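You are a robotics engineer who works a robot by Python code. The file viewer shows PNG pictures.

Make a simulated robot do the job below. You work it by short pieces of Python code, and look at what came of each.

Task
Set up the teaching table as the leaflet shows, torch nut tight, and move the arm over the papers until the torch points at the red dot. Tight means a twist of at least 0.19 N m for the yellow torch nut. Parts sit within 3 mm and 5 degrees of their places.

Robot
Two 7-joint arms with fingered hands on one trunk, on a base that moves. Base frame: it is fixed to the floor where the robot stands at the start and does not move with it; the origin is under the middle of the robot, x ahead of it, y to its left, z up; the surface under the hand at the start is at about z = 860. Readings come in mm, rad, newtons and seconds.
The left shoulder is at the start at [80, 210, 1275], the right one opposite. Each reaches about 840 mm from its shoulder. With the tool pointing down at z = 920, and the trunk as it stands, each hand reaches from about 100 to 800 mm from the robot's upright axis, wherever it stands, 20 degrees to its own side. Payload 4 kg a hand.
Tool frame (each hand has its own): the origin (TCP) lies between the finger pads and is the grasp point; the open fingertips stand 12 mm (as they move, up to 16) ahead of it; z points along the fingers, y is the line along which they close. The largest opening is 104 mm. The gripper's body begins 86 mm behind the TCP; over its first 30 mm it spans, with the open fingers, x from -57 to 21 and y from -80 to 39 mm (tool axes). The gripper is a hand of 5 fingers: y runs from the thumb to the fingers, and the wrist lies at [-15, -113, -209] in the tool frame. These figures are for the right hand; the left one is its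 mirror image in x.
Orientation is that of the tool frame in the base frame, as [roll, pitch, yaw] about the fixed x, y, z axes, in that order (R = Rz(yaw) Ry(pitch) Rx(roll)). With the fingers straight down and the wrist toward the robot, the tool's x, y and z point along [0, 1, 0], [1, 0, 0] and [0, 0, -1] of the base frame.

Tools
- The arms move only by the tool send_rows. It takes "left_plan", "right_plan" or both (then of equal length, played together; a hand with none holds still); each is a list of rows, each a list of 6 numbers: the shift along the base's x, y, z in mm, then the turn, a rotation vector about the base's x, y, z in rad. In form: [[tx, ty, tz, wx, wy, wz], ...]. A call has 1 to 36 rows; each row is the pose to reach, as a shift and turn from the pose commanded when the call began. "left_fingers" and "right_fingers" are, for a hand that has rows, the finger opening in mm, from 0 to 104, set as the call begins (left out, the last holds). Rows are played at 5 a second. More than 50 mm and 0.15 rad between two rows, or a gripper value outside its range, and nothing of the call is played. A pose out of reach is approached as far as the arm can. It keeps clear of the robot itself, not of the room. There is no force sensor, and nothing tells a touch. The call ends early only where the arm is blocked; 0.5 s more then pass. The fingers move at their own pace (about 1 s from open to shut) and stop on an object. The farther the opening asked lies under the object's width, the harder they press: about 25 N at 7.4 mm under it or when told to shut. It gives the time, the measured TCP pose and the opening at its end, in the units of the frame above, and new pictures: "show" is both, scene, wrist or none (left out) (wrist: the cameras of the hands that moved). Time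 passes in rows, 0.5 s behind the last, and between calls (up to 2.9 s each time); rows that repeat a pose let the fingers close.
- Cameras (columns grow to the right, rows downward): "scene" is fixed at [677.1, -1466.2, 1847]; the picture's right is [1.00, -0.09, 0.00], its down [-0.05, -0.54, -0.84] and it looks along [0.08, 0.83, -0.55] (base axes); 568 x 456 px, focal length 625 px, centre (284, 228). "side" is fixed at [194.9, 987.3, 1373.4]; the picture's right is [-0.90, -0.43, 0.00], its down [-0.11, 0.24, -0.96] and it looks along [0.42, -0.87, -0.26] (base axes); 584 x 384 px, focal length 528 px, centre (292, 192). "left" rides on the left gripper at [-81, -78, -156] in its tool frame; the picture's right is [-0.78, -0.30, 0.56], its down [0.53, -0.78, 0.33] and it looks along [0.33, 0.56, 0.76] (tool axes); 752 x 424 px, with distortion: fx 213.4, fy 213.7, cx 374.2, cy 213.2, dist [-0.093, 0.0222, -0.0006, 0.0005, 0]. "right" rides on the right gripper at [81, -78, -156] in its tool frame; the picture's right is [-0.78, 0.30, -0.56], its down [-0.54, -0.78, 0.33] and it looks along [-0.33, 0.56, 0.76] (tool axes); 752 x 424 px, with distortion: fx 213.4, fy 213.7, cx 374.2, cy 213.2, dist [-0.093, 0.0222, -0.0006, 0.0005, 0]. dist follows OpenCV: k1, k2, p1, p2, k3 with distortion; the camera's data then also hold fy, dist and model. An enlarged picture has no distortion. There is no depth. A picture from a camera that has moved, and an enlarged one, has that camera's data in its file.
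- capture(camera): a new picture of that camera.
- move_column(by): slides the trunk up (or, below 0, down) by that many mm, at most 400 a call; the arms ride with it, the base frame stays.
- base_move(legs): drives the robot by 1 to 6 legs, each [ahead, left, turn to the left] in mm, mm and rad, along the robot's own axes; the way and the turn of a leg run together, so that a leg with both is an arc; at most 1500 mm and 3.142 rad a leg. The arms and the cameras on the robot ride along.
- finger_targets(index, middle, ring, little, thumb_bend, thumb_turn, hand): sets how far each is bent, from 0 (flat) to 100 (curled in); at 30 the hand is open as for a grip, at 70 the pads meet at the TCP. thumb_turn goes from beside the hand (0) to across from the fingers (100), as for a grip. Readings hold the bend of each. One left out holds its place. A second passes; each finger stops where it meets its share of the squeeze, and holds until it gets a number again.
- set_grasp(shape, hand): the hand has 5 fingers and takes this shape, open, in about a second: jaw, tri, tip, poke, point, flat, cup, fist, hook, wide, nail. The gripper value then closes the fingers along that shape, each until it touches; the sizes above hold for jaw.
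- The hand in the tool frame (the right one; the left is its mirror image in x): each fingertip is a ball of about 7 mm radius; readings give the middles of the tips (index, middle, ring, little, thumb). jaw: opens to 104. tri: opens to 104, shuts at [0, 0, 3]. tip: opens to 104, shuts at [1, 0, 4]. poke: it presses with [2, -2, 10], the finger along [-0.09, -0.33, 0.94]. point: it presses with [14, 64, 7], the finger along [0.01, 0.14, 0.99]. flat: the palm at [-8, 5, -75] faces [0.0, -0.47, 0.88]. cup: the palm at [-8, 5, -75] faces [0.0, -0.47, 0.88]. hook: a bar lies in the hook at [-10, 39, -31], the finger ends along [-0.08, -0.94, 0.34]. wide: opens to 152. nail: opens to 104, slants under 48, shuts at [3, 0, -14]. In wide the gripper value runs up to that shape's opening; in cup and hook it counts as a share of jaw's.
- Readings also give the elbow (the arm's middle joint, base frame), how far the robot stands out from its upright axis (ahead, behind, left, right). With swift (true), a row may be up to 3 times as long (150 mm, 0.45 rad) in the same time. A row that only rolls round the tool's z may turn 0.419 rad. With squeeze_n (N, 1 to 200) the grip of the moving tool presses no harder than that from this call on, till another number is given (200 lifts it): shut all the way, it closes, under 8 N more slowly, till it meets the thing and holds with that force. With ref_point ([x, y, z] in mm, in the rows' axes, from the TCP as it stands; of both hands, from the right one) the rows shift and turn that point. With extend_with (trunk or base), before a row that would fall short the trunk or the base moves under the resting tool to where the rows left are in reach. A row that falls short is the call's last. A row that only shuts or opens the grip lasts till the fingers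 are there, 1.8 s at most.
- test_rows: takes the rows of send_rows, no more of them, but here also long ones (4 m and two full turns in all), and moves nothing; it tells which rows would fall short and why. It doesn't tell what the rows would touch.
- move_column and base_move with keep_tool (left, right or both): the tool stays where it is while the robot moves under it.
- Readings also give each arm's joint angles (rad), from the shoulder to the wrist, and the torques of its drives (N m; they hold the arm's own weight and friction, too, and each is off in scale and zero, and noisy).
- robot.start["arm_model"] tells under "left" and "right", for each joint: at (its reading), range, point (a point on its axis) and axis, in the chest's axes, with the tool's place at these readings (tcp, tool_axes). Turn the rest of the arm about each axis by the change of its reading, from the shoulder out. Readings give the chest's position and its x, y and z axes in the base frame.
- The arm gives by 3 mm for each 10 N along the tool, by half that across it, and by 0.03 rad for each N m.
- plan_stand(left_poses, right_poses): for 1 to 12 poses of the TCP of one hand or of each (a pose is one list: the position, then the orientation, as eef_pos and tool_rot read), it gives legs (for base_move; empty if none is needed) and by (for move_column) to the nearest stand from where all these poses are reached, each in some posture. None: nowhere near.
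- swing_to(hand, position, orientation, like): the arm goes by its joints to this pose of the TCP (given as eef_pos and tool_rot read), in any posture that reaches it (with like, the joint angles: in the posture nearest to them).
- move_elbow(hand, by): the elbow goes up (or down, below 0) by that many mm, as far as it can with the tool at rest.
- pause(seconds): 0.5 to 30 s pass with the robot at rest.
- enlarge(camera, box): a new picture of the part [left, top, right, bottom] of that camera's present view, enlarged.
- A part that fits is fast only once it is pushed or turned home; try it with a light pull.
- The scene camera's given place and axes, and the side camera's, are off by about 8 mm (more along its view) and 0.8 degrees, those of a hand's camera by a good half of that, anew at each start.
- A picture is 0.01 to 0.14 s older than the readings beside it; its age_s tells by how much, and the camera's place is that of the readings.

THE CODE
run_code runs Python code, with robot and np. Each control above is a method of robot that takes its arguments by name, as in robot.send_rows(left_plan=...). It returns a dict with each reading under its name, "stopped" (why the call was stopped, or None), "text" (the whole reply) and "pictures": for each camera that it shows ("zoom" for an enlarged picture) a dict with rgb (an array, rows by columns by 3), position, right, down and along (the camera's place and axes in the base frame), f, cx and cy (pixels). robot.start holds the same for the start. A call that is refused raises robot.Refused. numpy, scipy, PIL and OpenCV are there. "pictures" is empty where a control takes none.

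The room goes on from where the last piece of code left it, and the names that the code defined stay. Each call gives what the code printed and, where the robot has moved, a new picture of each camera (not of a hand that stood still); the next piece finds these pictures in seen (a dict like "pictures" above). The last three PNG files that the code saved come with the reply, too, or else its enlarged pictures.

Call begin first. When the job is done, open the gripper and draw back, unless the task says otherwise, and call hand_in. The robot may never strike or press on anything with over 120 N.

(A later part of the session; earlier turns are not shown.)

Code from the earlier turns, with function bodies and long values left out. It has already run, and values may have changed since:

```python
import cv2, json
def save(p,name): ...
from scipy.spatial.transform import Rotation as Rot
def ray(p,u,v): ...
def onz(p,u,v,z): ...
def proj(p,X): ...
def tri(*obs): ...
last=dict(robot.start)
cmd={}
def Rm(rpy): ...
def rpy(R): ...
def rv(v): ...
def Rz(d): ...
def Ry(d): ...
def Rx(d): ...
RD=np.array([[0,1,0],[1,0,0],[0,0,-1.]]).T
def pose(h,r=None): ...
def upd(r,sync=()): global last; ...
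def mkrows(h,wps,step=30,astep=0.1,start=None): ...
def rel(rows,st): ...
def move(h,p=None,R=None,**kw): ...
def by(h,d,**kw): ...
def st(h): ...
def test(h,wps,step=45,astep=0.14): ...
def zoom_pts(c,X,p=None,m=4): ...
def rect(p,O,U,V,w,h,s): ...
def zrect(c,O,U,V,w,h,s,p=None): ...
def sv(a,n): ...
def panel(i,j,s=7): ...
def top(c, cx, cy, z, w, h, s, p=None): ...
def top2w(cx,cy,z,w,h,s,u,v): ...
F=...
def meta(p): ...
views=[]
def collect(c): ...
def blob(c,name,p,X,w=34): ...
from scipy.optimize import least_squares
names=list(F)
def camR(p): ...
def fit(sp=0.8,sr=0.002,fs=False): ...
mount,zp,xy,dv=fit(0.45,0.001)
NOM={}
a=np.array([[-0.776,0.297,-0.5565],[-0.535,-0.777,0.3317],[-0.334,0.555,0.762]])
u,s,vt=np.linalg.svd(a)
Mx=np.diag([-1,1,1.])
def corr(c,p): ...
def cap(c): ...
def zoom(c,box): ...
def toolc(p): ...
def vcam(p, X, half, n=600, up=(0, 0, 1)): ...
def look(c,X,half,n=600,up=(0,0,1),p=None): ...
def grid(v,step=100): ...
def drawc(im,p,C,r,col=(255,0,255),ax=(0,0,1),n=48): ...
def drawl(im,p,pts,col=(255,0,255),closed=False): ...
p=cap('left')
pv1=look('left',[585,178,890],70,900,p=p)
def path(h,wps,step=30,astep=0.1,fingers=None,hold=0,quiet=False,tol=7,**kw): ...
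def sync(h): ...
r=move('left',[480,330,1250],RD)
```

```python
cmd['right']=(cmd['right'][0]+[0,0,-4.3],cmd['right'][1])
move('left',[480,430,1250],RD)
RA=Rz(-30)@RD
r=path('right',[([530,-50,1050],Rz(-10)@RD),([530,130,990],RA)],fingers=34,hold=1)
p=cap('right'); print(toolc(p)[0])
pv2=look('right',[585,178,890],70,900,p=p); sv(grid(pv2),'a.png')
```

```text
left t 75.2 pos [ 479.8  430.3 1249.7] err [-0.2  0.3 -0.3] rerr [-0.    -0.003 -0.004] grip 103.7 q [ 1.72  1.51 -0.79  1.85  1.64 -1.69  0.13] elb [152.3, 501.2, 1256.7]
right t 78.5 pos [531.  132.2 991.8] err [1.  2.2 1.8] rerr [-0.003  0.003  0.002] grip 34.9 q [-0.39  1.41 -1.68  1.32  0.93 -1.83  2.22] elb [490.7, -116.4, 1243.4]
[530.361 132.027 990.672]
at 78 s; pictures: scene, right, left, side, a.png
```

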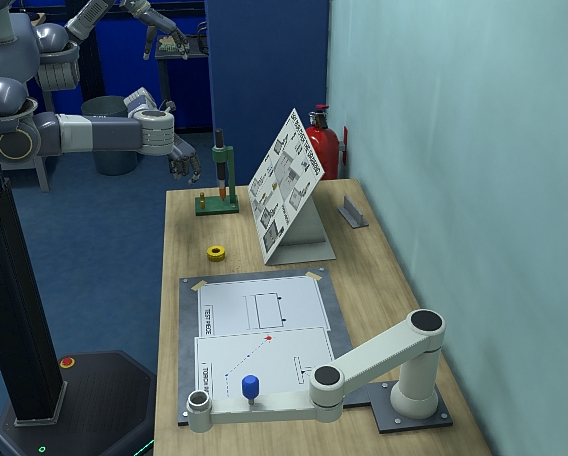

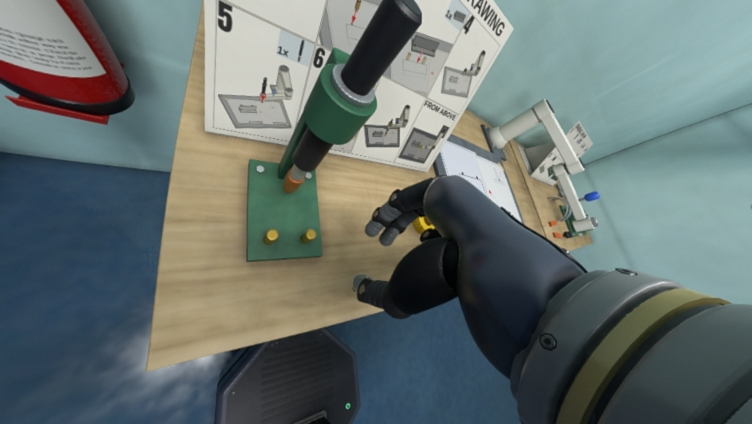

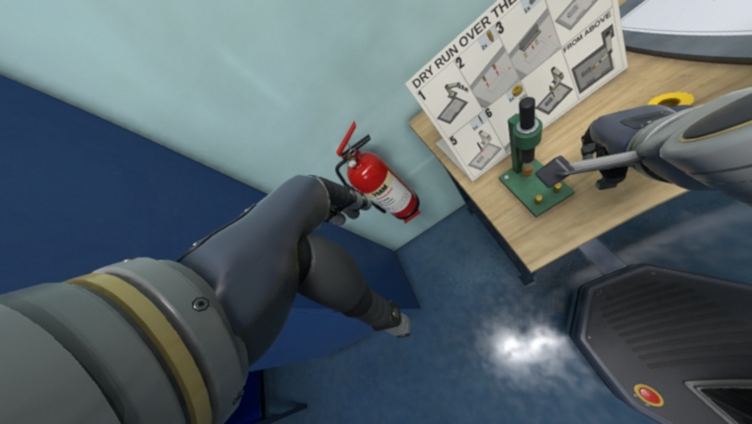

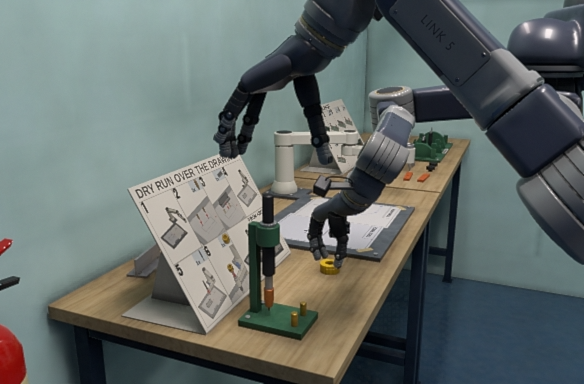

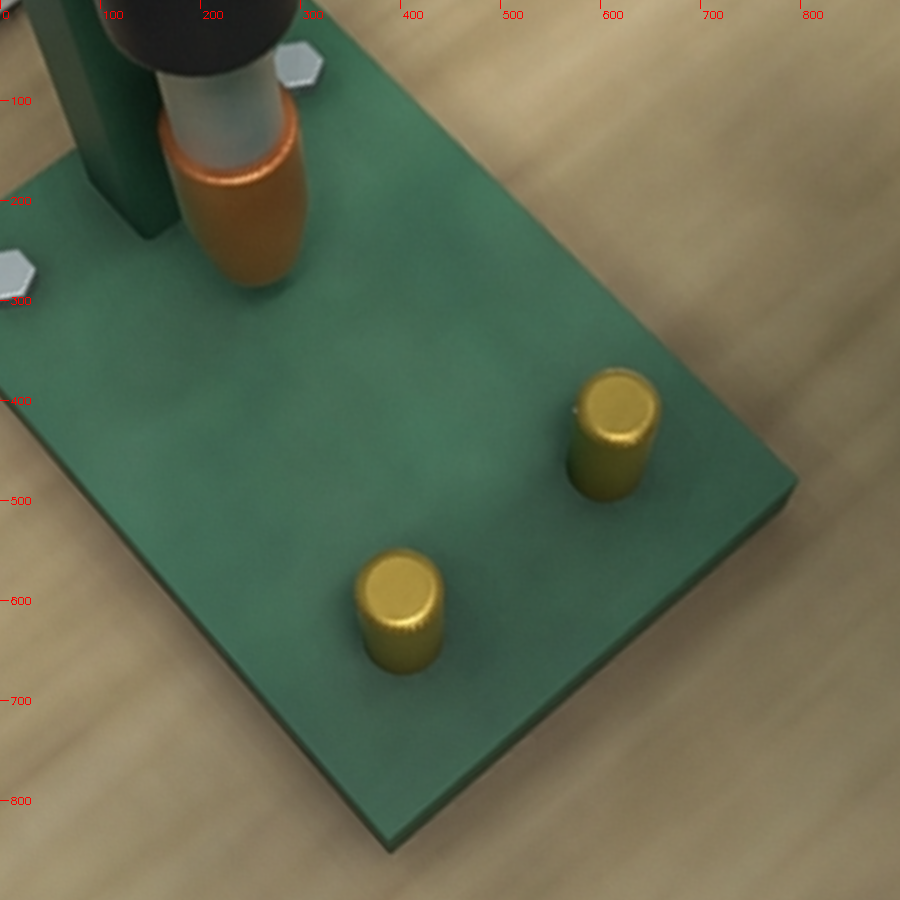

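```python
A,ea=tri((pv1,548,537),(pv2,618,403)); B,eb=tri((pv1,276,452),(pv2,400,586)); print(A,ea,B,eb)
print('corner',tri((pv1,97,614),(pv2,390,844)),tri((pv1,637,789),(pv2,797,481)))
ims=[]
for v in (pv1,pv2):
    im=v['rgb'].copy()
    for C in (A,B):
        drawc(im,v,C-[0,0,1],6); drawc(im,v,[C[0],C[1],873],6,(0,255,255))
    ims.append(im[330:730,200:700])
sv(np.hstack(ims),'a.png')
tv2=look('right',[637,180,1030],120,800,p=p); sv(grid(tv2),'b.png')
tv3=look('left',[637,180,1000],130,800); sv(grid(tv3),'c.png')
```

```text
[571.437 156.265 900.566] [0.5, 0.5] [569.23  199.53  900.609] [0.4, 0.4]
corner (array([544.943, 221.202, 874.245]), [0.1, 0.1]) (array([550.022, 132.664, 873.254]), [0.3, 0.3])
at 78 s; pictures: a.png, b.png, c.png
```

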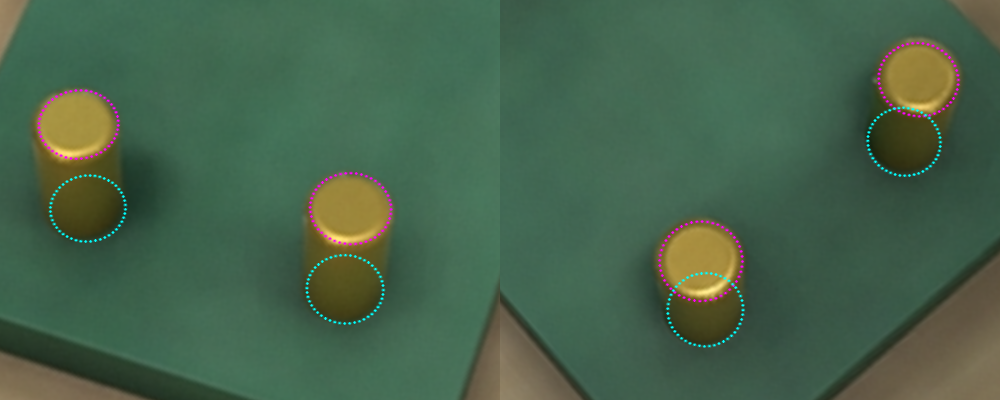

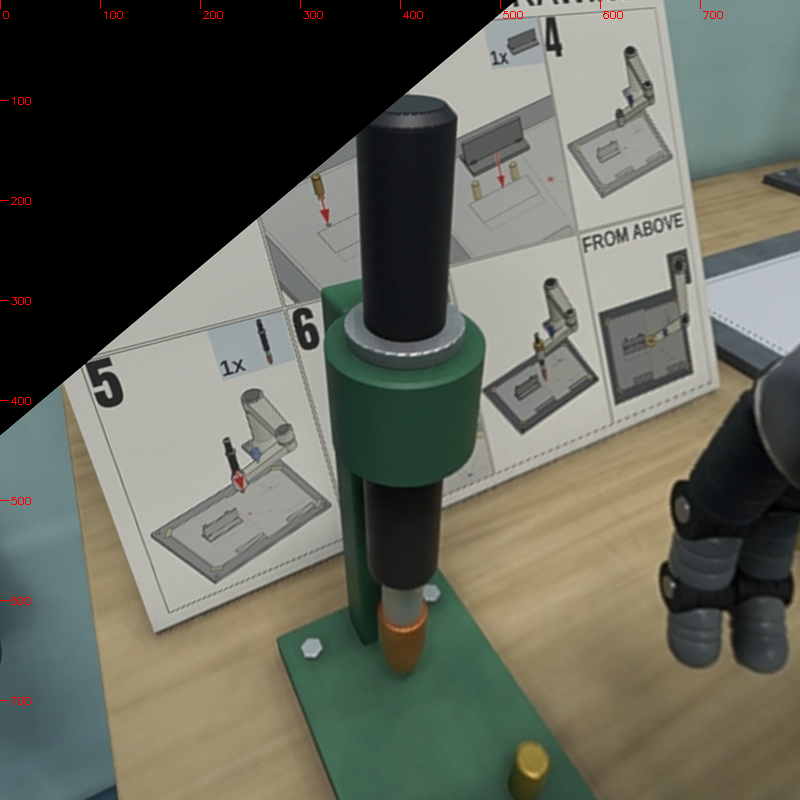

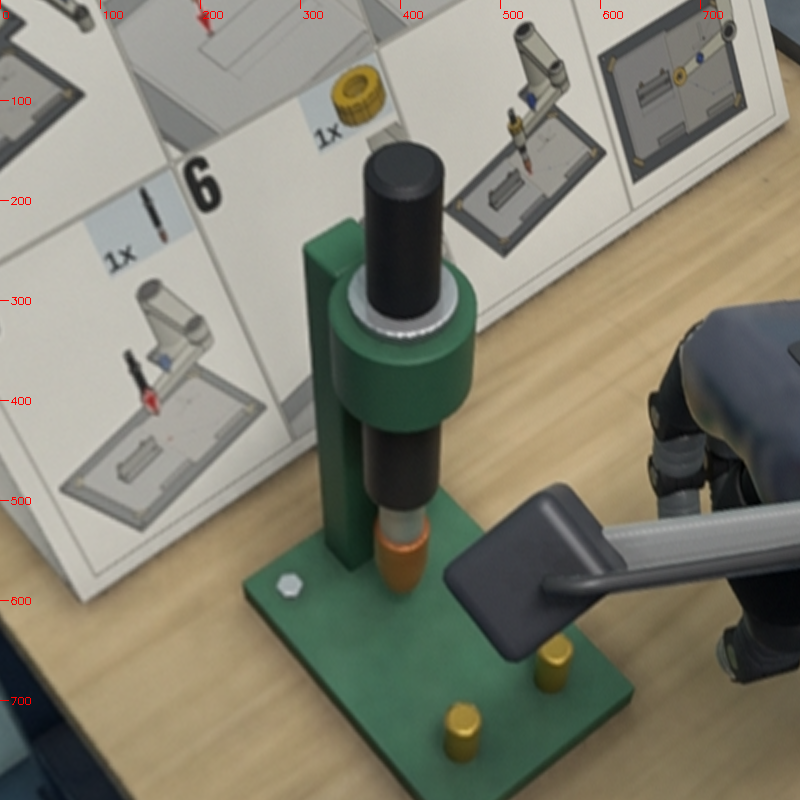

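```python
def settle(h,P,R=None,n=2,tol=0.5,verbose=True):
    P=np.array(P,float)
    for i in range(n+1):
        p=cap(h); a,Ra=toolc(p); b,_=pose(h); m=0.75*a+0.25*b; e=P-m
        if np.linalg.norm(e)<tol*1.7 or i==n: break
        if np.linalg.norm(e)>8: print('big err',e); break
        by(h,e,hold=1,quiet=True)
    if verbose: print('settled',h,m,'e',e,'cmd',cmd[h][0])
    return p
TA=A-RA@[0.3,1,0]
move('right',[TA[0],TA[1],925],RA,step=20,hold=1)
p=settle('right',[TA[0],TA[1],925])
v=look('right',A+[0,0,10],45,700,p=p); im=grid(v); drawc(im,v,A-[0,0,1],6.5)
P,R=toolc(p)
for t in last['right_fingertips']: drawc(im,v,P+R@t,7,(0,255,255),ax=v['along'])
sv(im,'a.png')
sv(look('side',[590,170,940],110,700)['rgb'],'b.png'); sv(look('scene',[590,170,940],110,700)['rgb'],'c.png')
```

```text
right t 80.0 pos [569.6 158.  925.8] err [-0.8  1.5  0.8] rerr [-0.003  0.003  0.004] grip 34.9 q [-0.49  1.32 -1.74  1.02  0.88 -1.63  2.12] elb [475.0, -88.2, 1214.6]
settled right [569.738 154.93  925.195] e [ 0.684  1.575 -0.195] cmd [569.592 154.476 923.08 ]
at 81 s; pictures: scene, right, side, a.png, b.png, c.png
```

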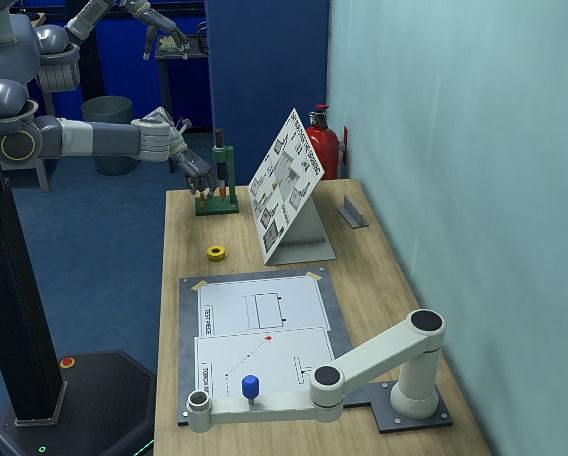

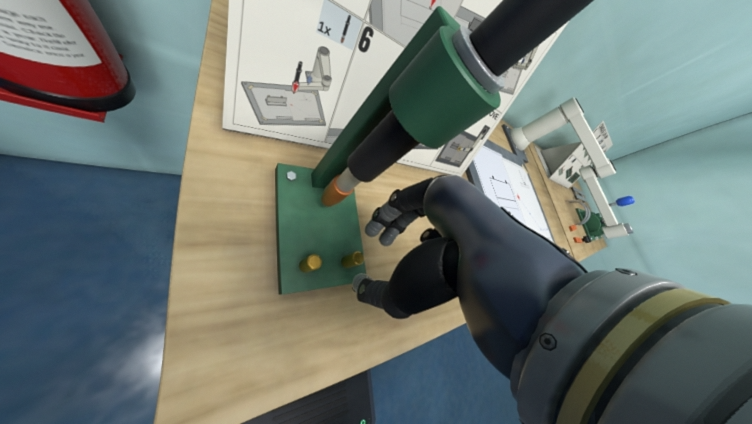

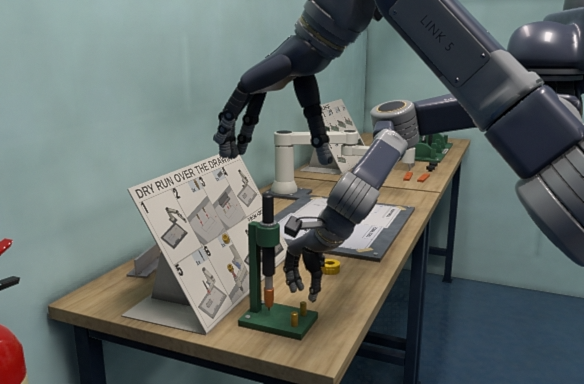

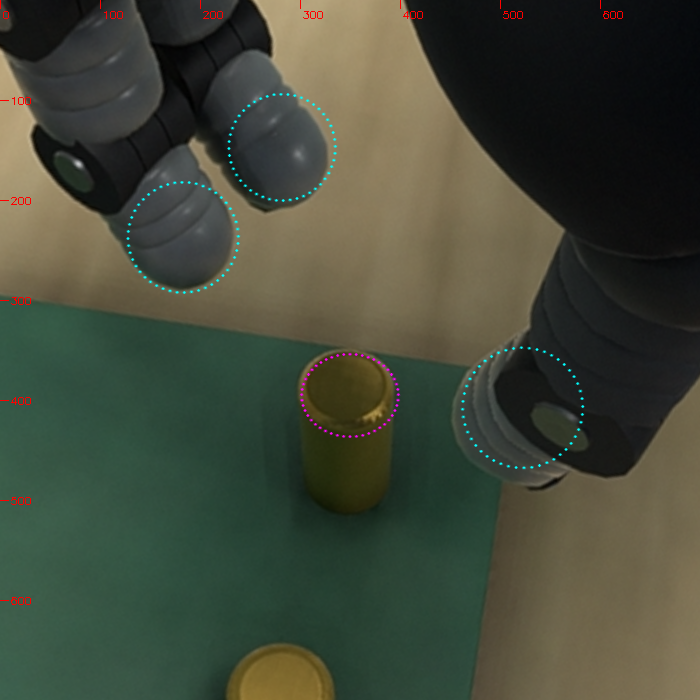

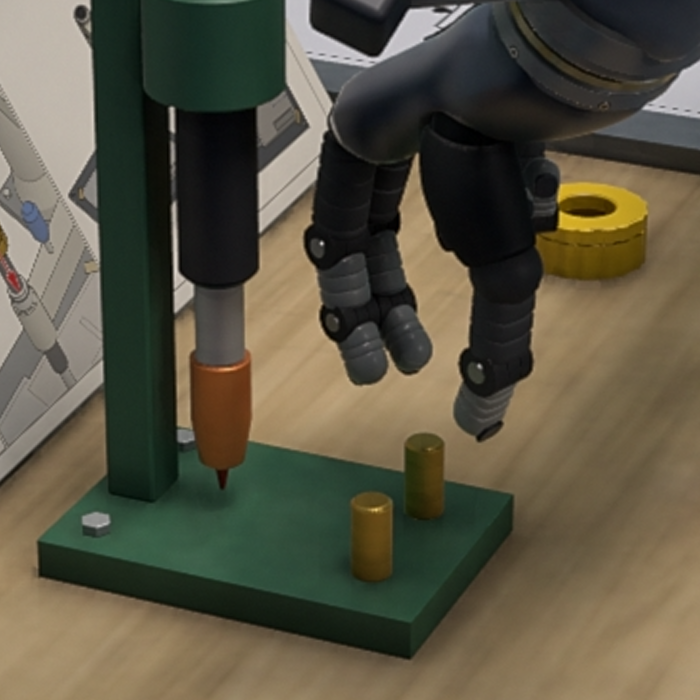

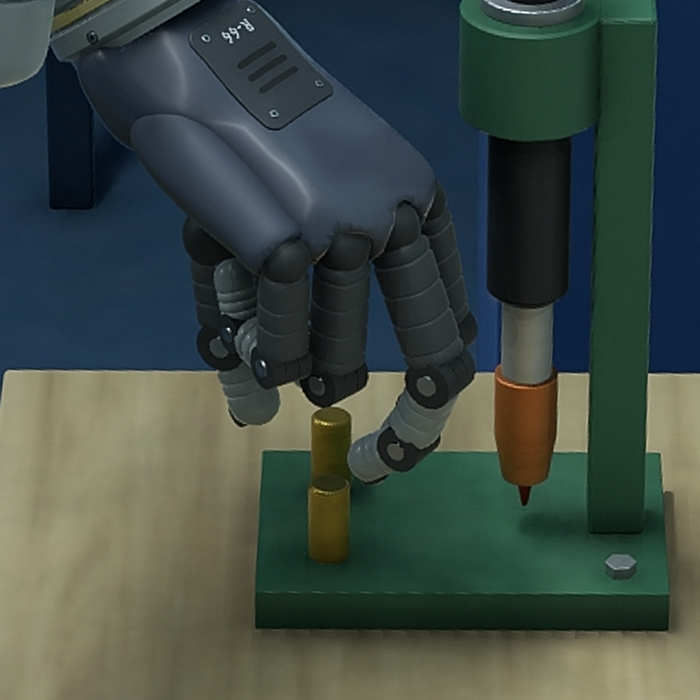

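```python
def mp(h):
    p=cap(h); a,Ra=toolc(p); b,_=pose(h); return 0.75*a+0.25*b,Ra,p
move('right',[TA[0],TA[1]-1,892.5],RA,step=10,hold=1)
m,R,p=mp('right'); print(m, 'pin in tool',R.T@(A-m))
v=look('right',A+[0,0,-5],40,700,p=p); im=grid(v); drawc(im,v,A-[0,0,1],6.5); sv(im,'a.png')
```

```text
right t 82.8 pos [570.9 157.2 894.5] err [0.5 1.7 2. ] rerr [-0.003  0.003  0.004] grip 34.9 q [-0.52  1.26 -1.76  0.95  0.85 -1.56  2.13] elb [470.4, -88.7, 1195.8]
[571.513 155.901 895.059] pin in tool [ 0.269 -0.239 -5.508]
at 83 s; pictures: scene, right, side, a.png
```

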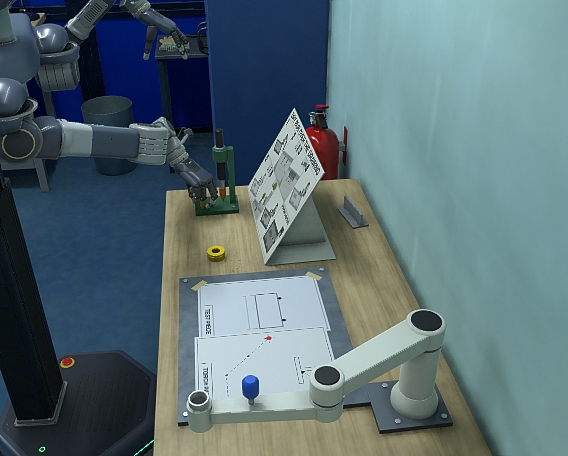

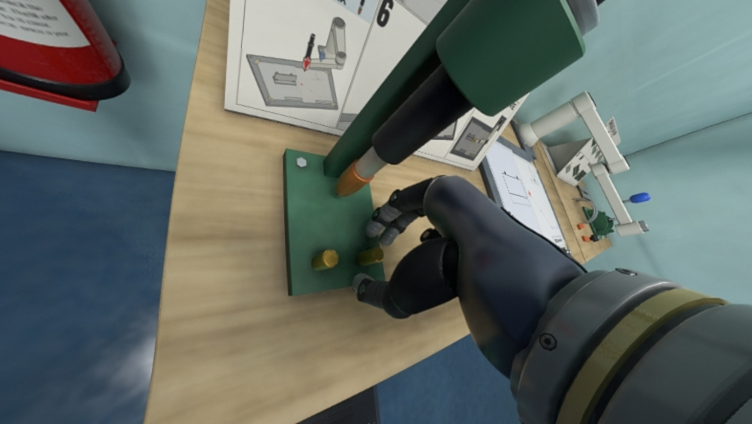

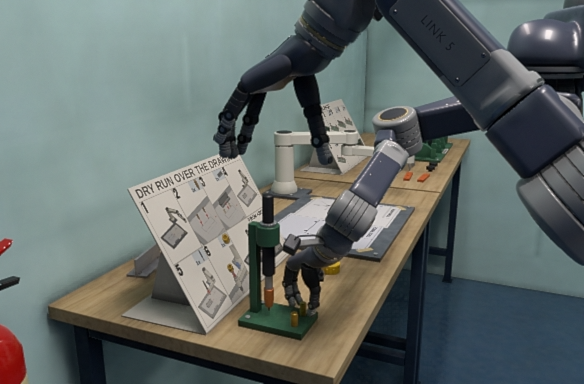

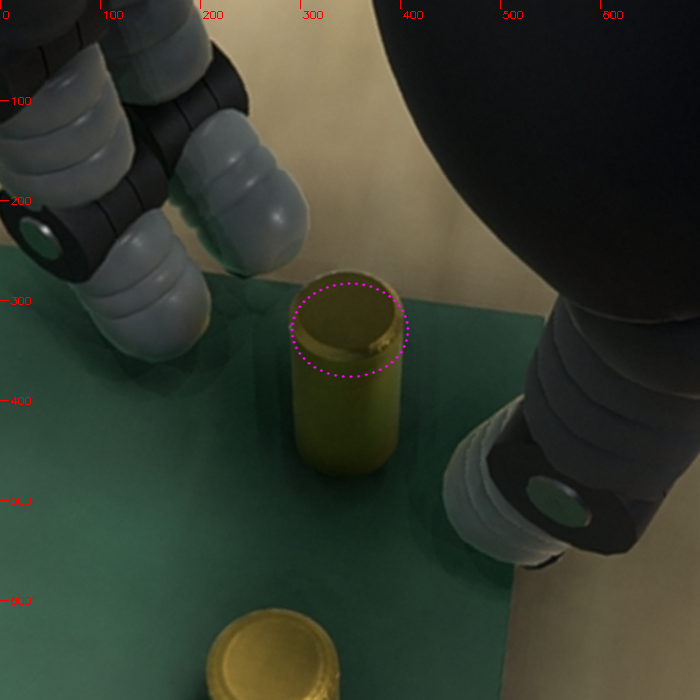

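```python
by('right',[-0.6,-0.8,0],hold=1)
r=by('right',[0,0,0],fingers=0,hold=5,squeeze_n=10); print(last['right_fingertips'],last['right_bend'])
m,R,p=mp('right'); print(m, 'pin in tool',R.T@(A-m))
v=look('right',A+[0,0,-5],40,700,p=p); im=grid(v); drawc(im,v,A-[0,0,1],6.5); sv(im,'a.png')
sv(np.hstack([look('side',[575,170,905],50,500)['rgb'],look('scene',[575,170,905],50,500)['rgb']]),'b.png')
```

```text
right t 83.3 pos [571.4 157.4 892.8] err [1.6 2.7 0.3] rerr [-0.004  0.001  0.004] grip 34.9 q [-0.51  1.26 -1.76  0.95  0.85 -1.57  2.14] elb [466.5, -86.1, 1197.0]
right t 86.0 pos [571.3 157.4 892.6] err [1.5 2.7 0.1] rerr [-0.004  0.001  0.004] grip 3.6 q [-0.51  1.26 -1.76  0.95  0.85 -1.57  2.14] elb [466.5, -86.1, 1197.0]
[[9.6, 6.0, 4.0], [-8.3, 7.8, 4.1], [-25.4, -5.9, -64.5], [-36.8, -5.3, -69.9], [-0.2, -11.8, 2.9]] [70.0, 70.0, 100.0, 100.0, 66.0, 100.0]
[571.155 156.453 893.774] pin in tool [-0.039  0.345 -6.792]
at 86 s; pictures: scene, right, side, a.png, b.png
```

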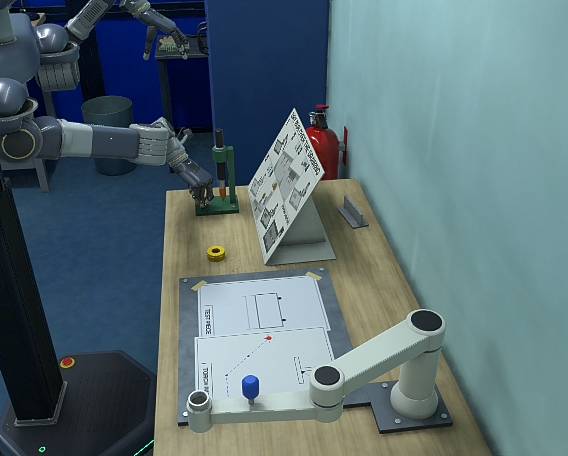

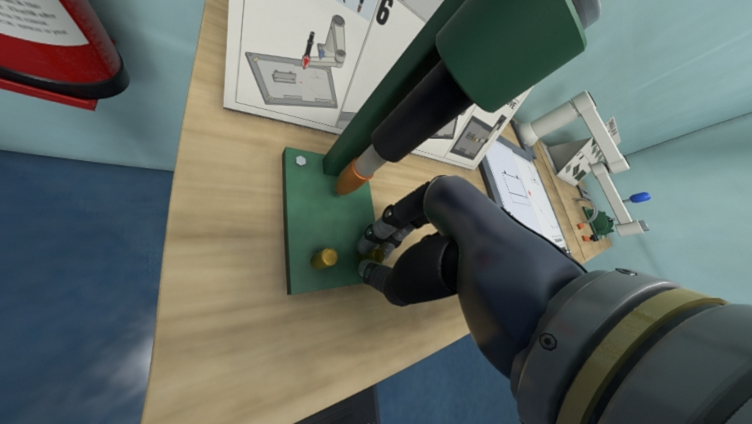

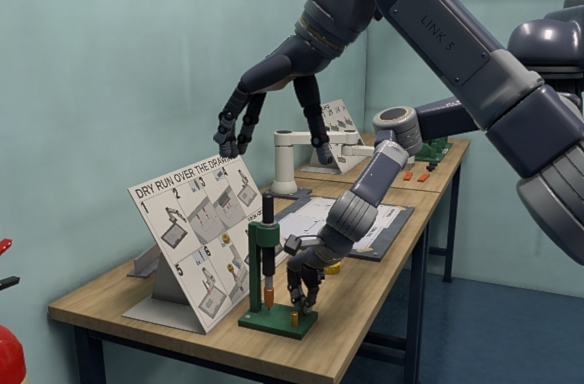

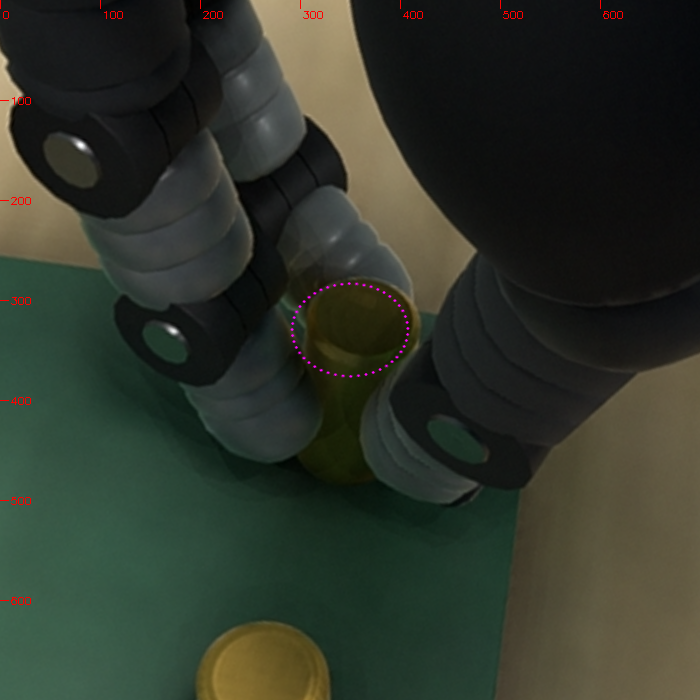

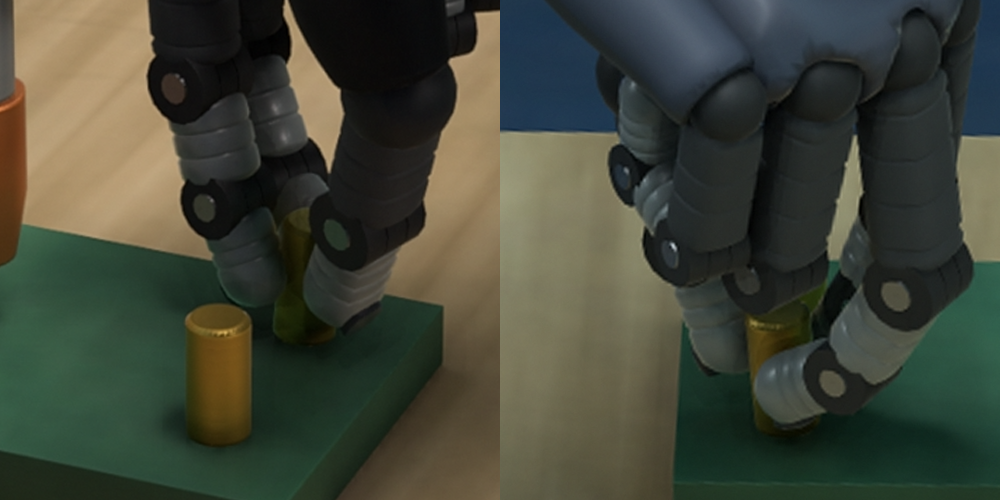

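```python
by('right',[0,0,16],step=4)
by('right',[0,0,30],step=10,hold=1); print(last['right_fingertips'])
m,R,p=mp('right')
v=look('right',m-[0,0,8],35,700,p=p); sv(grid(v),'a.png')
sv(np.hstack([look('side',m,50,500)['rgb'],look('scene',m,50,500)['rgb']]),'b.png')
```

```text
right t 87.3 pos [570.2 156.9 909.6] err [0.4 2.2 1.1] rerr [-0.003  0.003  0.004] grip 3.2 q [-0.5   1.28 -1.75  0.99  0.86 -1.6   2.13] elb [470.5, -90.1, 1206.4]
right t 88.3 pos [571.2 155.1 940.7] err [1.4 0.4 2.2] rerr [-0.003  0.003  0.004] grip 3.2 q [-0.48  1.34 -1.73  1.05  0.89 -1.66  2.13] elb [475.8, -96.0, 1222.9]
[[9.9, 4.9, 4.0], [-7.6, 7.4, 3.9], [-25.9, -4.3, -66.7], [-36.3, -6.2, -69.5], [-0.2, -11.8, 2.9]]
at 88 s; pictures: scene, right, side, a.png, b.png
```

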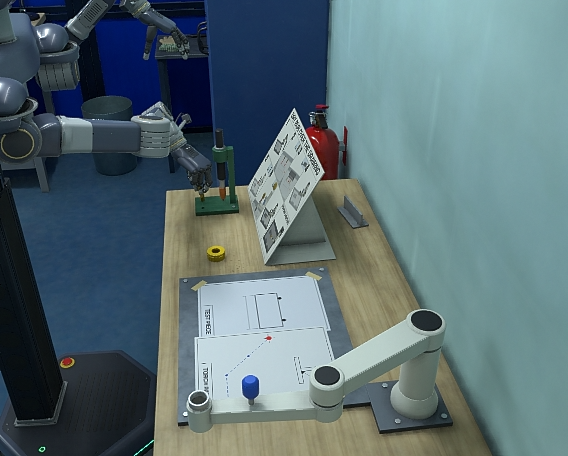

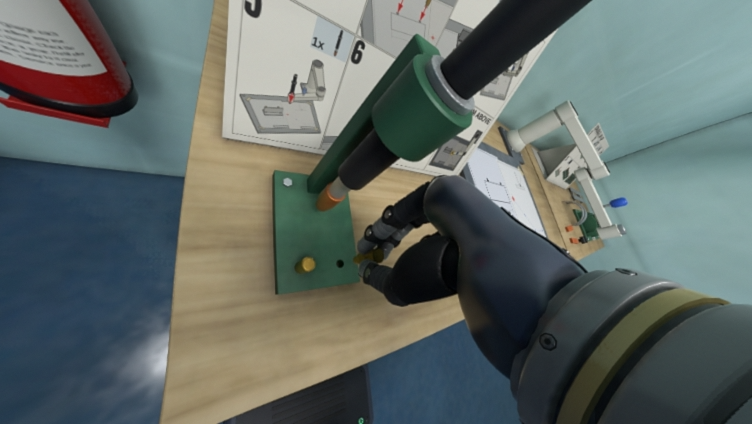

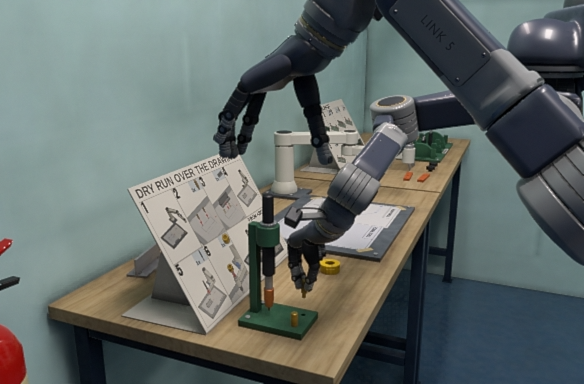

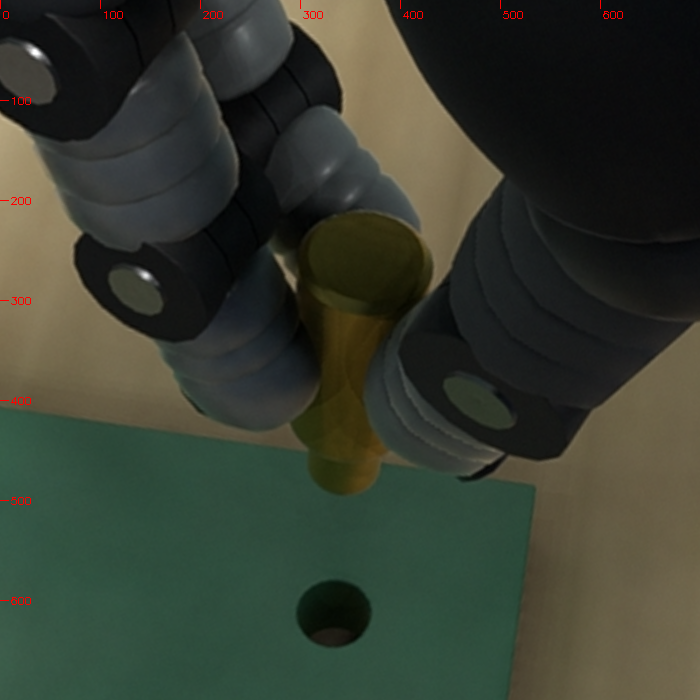

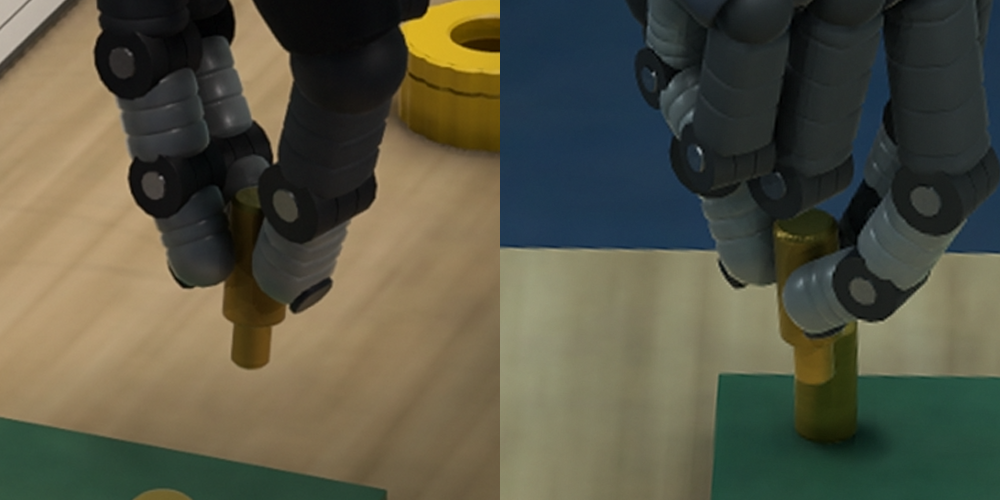

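```python
RH=Rz(20)@RD
H=F['h2']
r=path('right',[([545,120,990],RA),([600,-120,1000],Rz(-5)@RD),([H[0]-20,H[1],980],RH),([H[0],H[1],925],RH)],hold=1)
RLv=Rz(-60)@RD
r=path('left',[([480,250,1250],RD),([520,0,1180],Rz(-35)@RD),([630,-120,980],RLv)],hold=1)
m,R,p=mp('right'); print(m)
vr=look('right',m-[0,0,18],35,700,p=p); sv(grid(vr),'a.png')
vl=look('left',m-[0,0,22],40,700); sv(grid(vl),'b.png')
vs=look('scene',m-[0,0,22],50,700); sv(grid(vs),'c.png')
```

```text
right t 94.3 pos [ 773.2 -366.5  926.5] err [1.7 0.3 1.5] rerr [-0.    -0.003  0.   ] grip 3.7 q [ 0.86  1.32 -1.75  0.85  1.82 -0.67 -0.52] elb [382.7, -443.0, 1224.1]
left t 99.8 pos [ 628.6 -118.   978.4] err [-1.4  2.  -1.6] rerr [ 0.     0.001 -0.002] grip 103.7 q [ 0.16  1.3  -1.61  1.34  1.18 -0.83  0.21] elb [488.1, 271.5, 1214.5]
[ 775.025 -366.902  925.21 ]
at 100 s; pictures: scene, right, left, side, a.png, b.png, c.png
```

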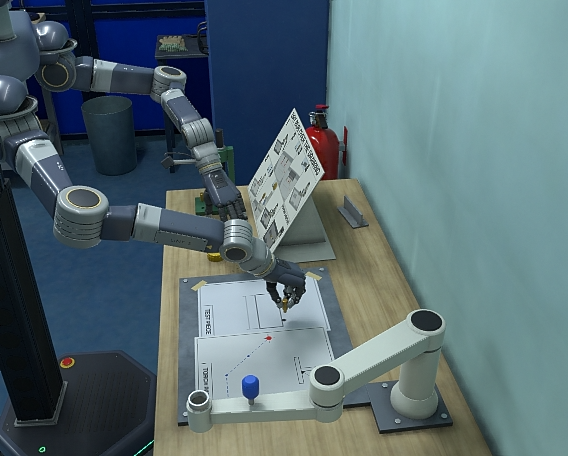

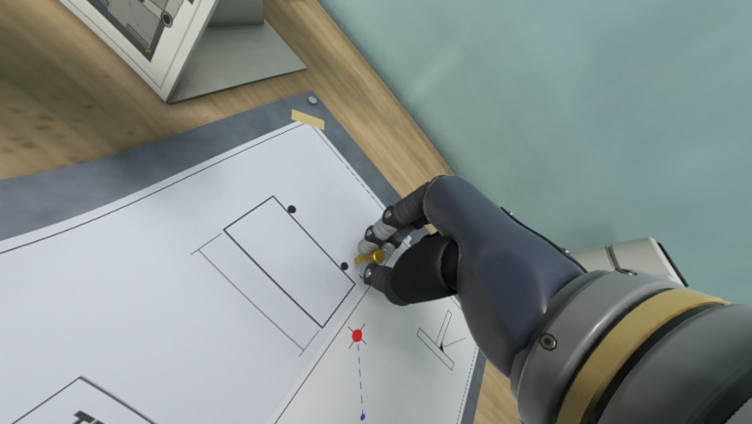

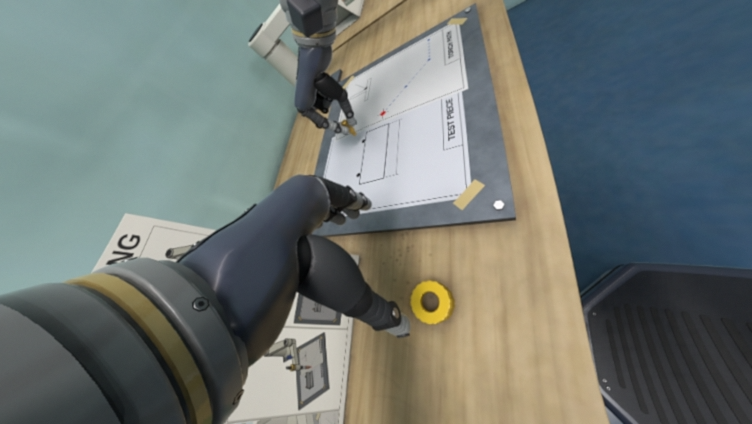

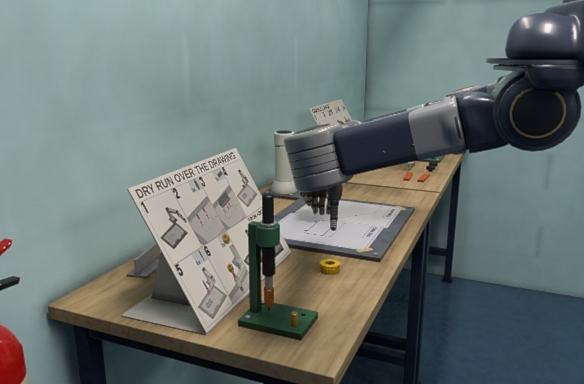

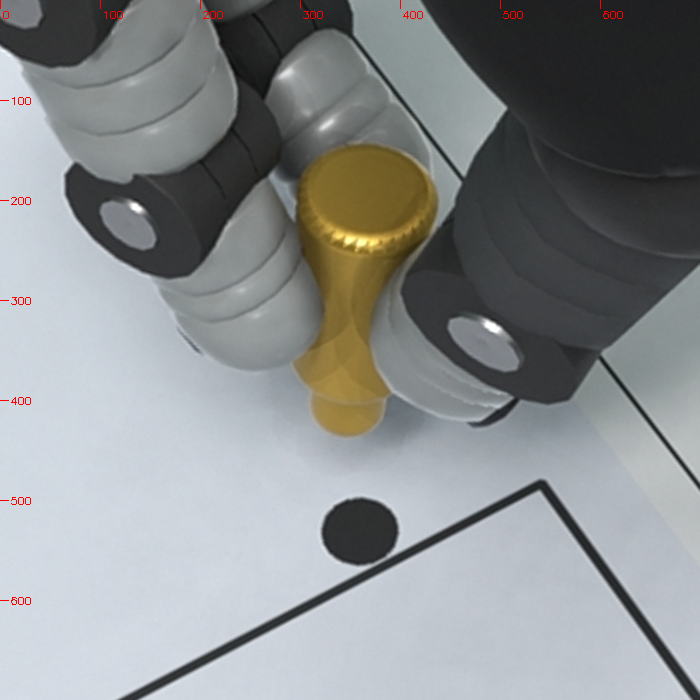

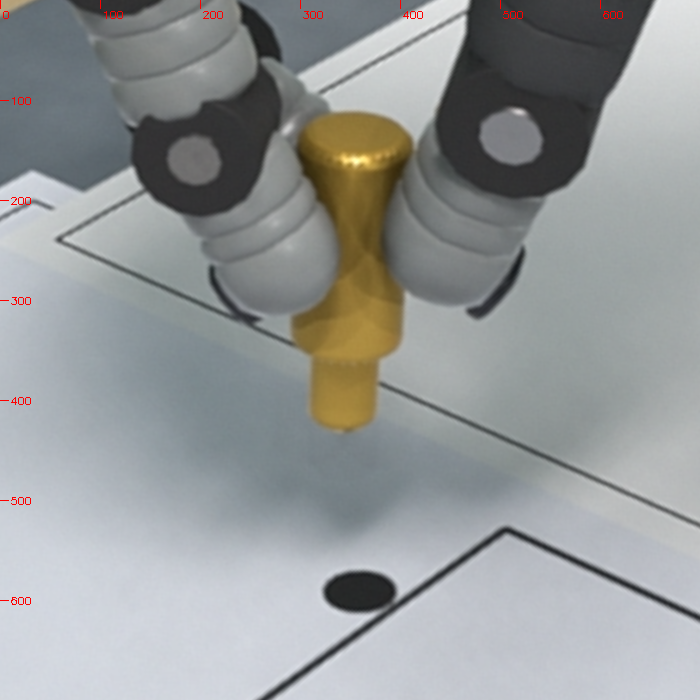

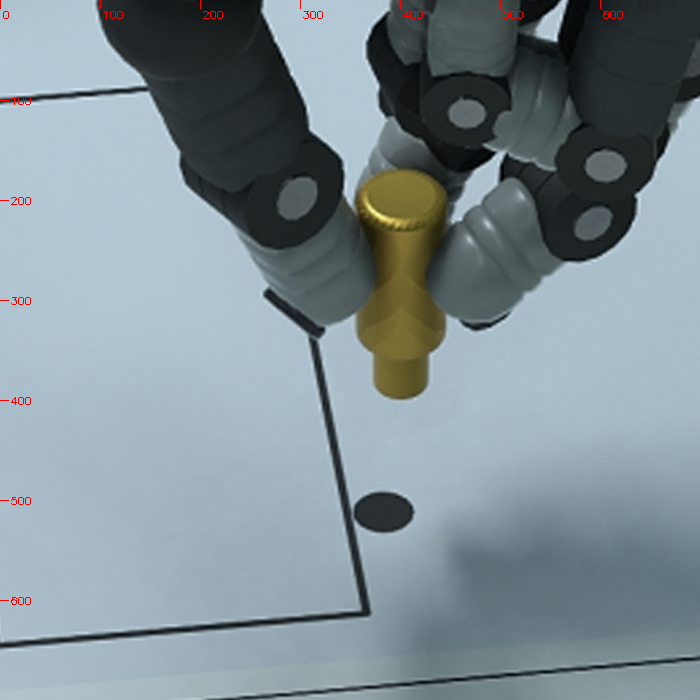

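```python
def anchor(v,uv,X):
    o,d=ray(v,*uv); X=np.array(X,float); e=(X-o)-d*((X-o)@d); w=dict(v); w['position']=o+e; return w
ar,al,as_=anchor(vr,(360,531),H),anchor(vl,(360,591),H),anchor(vs,(384,512),H)
print(ar['position']-vr['position'],al['position']-vl['position'],as_['position']-vs['position'])
tp,e1=tri((ar,367,192),(al,356,135),(as_,402,195)); bt,e2=tri((ar,348,404),(al,343,414),(as_,401,381))
print(tp-H,e1,bt-H,e2,np.linalg.norm(tp-bt)); ax=(tp-bt)/np.linalg.norm(tp-bt); print(ax,np.degrees(np.arccos(ax[2])))
print('tool',R.T@(tp-m),R.T@(bt-m))
```

```text
[-1.219  0.273 -0.635] [-0.804 -1.007  0.277] [-8.543  0.395 -0.457]
[ 2.074 -1.299 60.214] [0.2, 0.3, 0.3] [ 2.389  0.414 24.286] [0.2, 0.3, 0.2] 35.97057677919889
[-0.009 -0.048  0.999] 2.775089661161652
tool [-0.59  -1.743 -6.64 ] [ 0.895 -1.085 29.294]
at 100 s; pictures: none, as the robot has not moved
```

```python
def align_R(ax): 
    w=np.cross(ax,[0,0,1]); s=np.linalg.norm(w); return rv(w/s*np.arcsin(s)) if s>1e-9 else np.eye(3)
def move_pt(h,m,pt,target,dR=np.eye(3),**kw):
    # m: measured TCP, pt: measured held point; bring it to target, turning by dR
    newm=np.array(target)+dR@(m-pt)
    return move(h,cmd[h][0]+(newm-m),dR@cmd[h][1],**kw)
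move_pt('right',m,bt,H+[0,0,9],align_R(ax),step=5,hold=1)
def pinviews(H,half=22,n=550,dz=8,cams=('right','left','scene')):
    m,R,p=mp('right'); vs=[]
    for c in cams:
        X=H+[0,0,dz]+(np.array([8.5,0,0]) if c=='scene' else 0)
        vs.append(look(c,X,half,n,p=p if c=='right' else None))
    sv(np.hstack([grid(v,50) for v in vs]),'a.png'); print('tcp',m)
    return m,R,vs
m,R,V3=pinviews(H,30,600,18)
```

```text
right t 101.9 pos [ 770.1 -362.9  911.5] err [0.8 2.9 1.8] rerr [0.009 0.002 0.008] grip 3.3 q [ 0.85  1.31 -1.79  0.87  1.76 -0.64 -0.47] elb [386.3, -440.7, 1219.7]
tcp [ 770.647 -364.228  911.502]
at 102 s; pictures: scene, right, side, a.png
```

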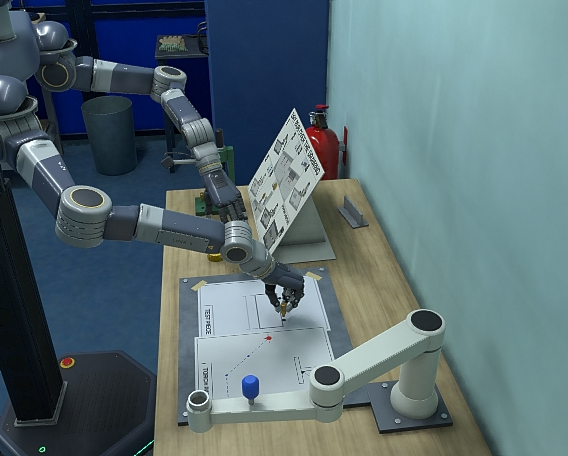

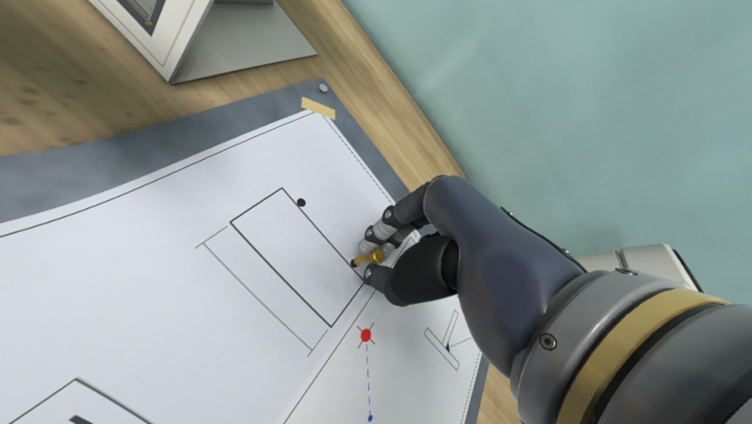

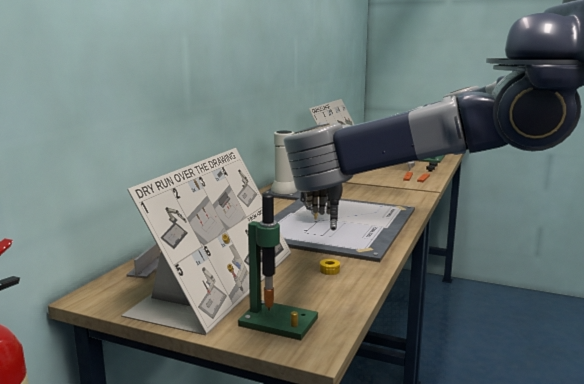

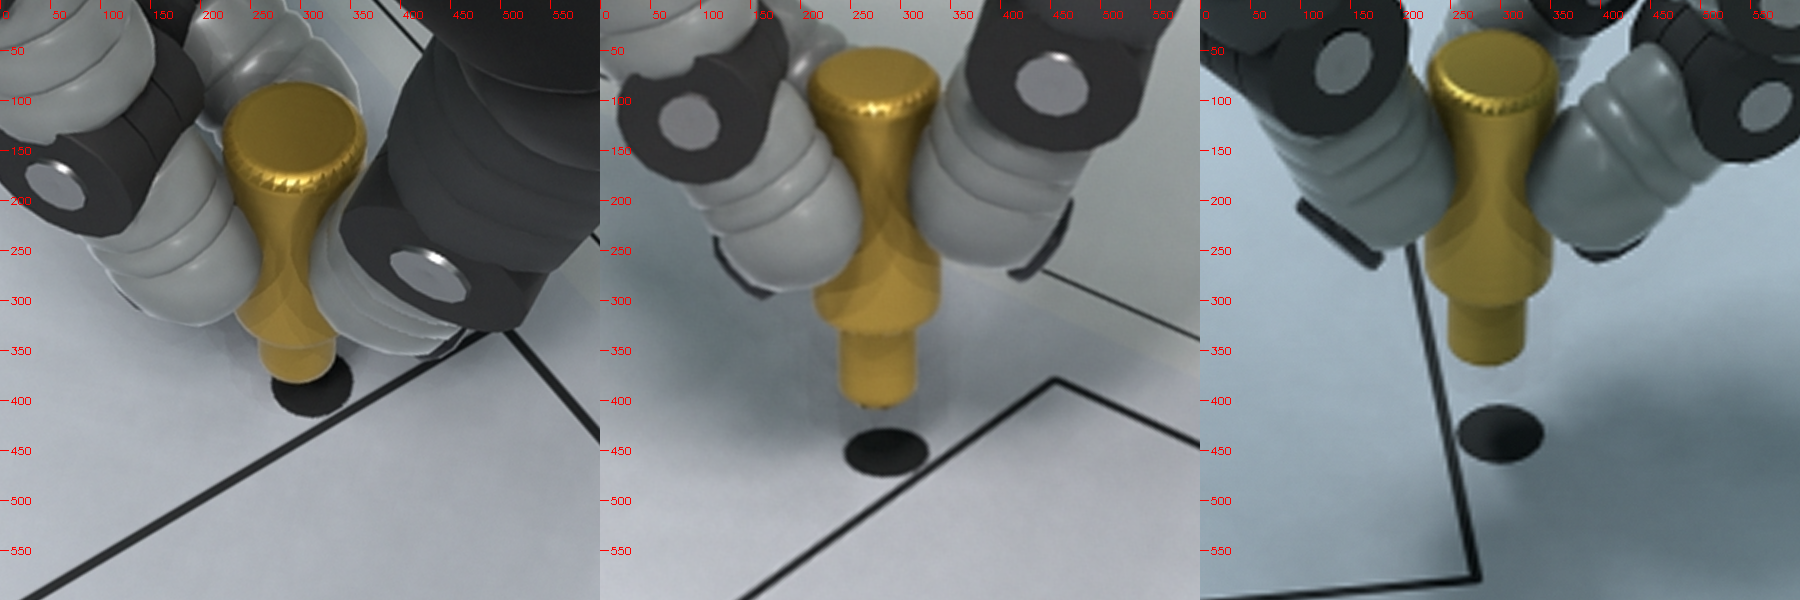

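```python
def gold(im):
    f=cv2.GaussianBlur(im,(0,0),1).astype(float); 
    m=((f[...,0]-f[...,2])>32).astype(np.uint8)
    m=cv2.morphologyEx(m,cv2.MORPH_OPEN,np.ones((5,5),np.uint8))
    n,lab,stt,cen=cv2.connectedComponentsWithStats(m)
    k=1+np.argmax(stt[1:,4]-8*np.abs(cen[1:,0]-im.shape[1]/2)*20); return (lab==k).astype(np.uint8)
def pegtip(v):
    g=gold(v['rgb']); rows=np.where(g.sum(1)>8)[0]; yb=rows.max()+0.5; s=v['f']/v['D']; el=abs(v['along'][2])
    sm=3.6*s*el; y0=int(yb-sm)
    xs=[np.where(g[y])[0] for y in range(y0-int(0.8*s),y0+int(0.3*s))]; cx=np.mean([(x.min()+x.max())/2 for x in xs]); w=np.mean([x.max()-x.min()+1 for x in xs])/s
    return (cx,yb-sm),w
def holefit(v,H,r=4.25):
    im=cv2.GaussianBlur(v['rgb'],(0,0),1).astype(float); g=im[...,1]; gd=cv2.dilate(gold(v['rgb']),np.ones((9,9),np.uint8))
    s=v['f']/v['D']; k=int(2.2*s)|1
    c0=proj(v,H); yy,xx=np.mgrid[:g.shape[0],:g.shape[1]]; near=(xx-c0[0])**2+(yy-c0[1])**2<(8*s)**2
    thr=(np.percentile(g[near&(gd==0)],80)+np.percentile(g[near&(gd==0)],2))/2
    dark=((g<thr)&near&(im[...,0]-im[...,2]<15)).astype(np.uint8)
    both=cv2.morphologyEx(np.maximum(dark,gd),cv2.MORPH_OPEN,cv2.getStructuringElement(cv2.MORPH_ELLIPSE,(k,k)))
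    cs,_=cv2.findContours(both,cv2.RETR_LIST,cv2.CHAIN_APPROX_NONE); pts=np.vstack([c[:,0] for c in cs]); gd2=cv2.dilate(gd,np.ones((5,5),np.uint8))
    pts=pts[(gd2[pts[:,1],pts[:,0]]==0)&near[pts[:,1],pts[:,0]]]
    X=np.array([onz(v,u,w,H[2])[:2] for u,w in pts])
    f=least_squares(lambda c:np.r_[np.linalg.norm(X-c[:2],axis=1)-c[2],3*(c[2]-r)],[*H[:2],r],loss='soft_l1',f_scale=0.1)
    return proj(v,[*f.x[:2],H[2]]),f.x[2],len(pts)
def pegoff(V3,H):
    obs=[]
    for v in V3:
        t,w=pegtip(v); hc,r,n=holefit(v,H); a=anchor(v,hc,H); obs.append((a,*t)); print('  ',v['c'],np.round(t,1),round(w,2),np.round(hc,1),round(r,2),n)
    X,e=tri(*obs); print('peg offset',X-H,e); return X
X=pegoff(V3,H)
move_pt('right',m,X,H+[0,0,5],step=5,hold=2)
m,R,V3=pinviews(H); X=pegoff(V3,H)
```

```text
right [296.2 352.4] 7.25 [311.2 378.3] 4.63 157
   left [277.5 388.6] 7.48 [285.9 450.4] 4.45 205
   scene [285.  340.9] 7.3 [279.7 434.6] 2.92 129
peg offset [-0.424  2.583  9.39 ] [0.8, 0.6, 1.4]
right t 102.8 pos [ 772.4 -366.2  906.3] err [2.6 2.2 1. ] rerr [0.009 0.002 0.008] grip 3.3 q [ 0.84  1.3  -1.78  0.84  1.77 -0.64 -0.5 ] elb [386.3, -440.8, 1217.4]
tcp [ 772.019 -367.432  907.449]
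   right [298.5 272.2] 7.51 [286.8 303.5] 4.61 214
   left [270.2 304. ] 7.59 [257.5 361.5] 4.47 214
   scene [266.  298.8] 7.27 [245.8 356.2] 2.48 119
peg offset [ 0.182 -0.657  5.576] [0.9, 0.8, 1.6]
at 103 s; pictures: scene, right, side, a.png
```

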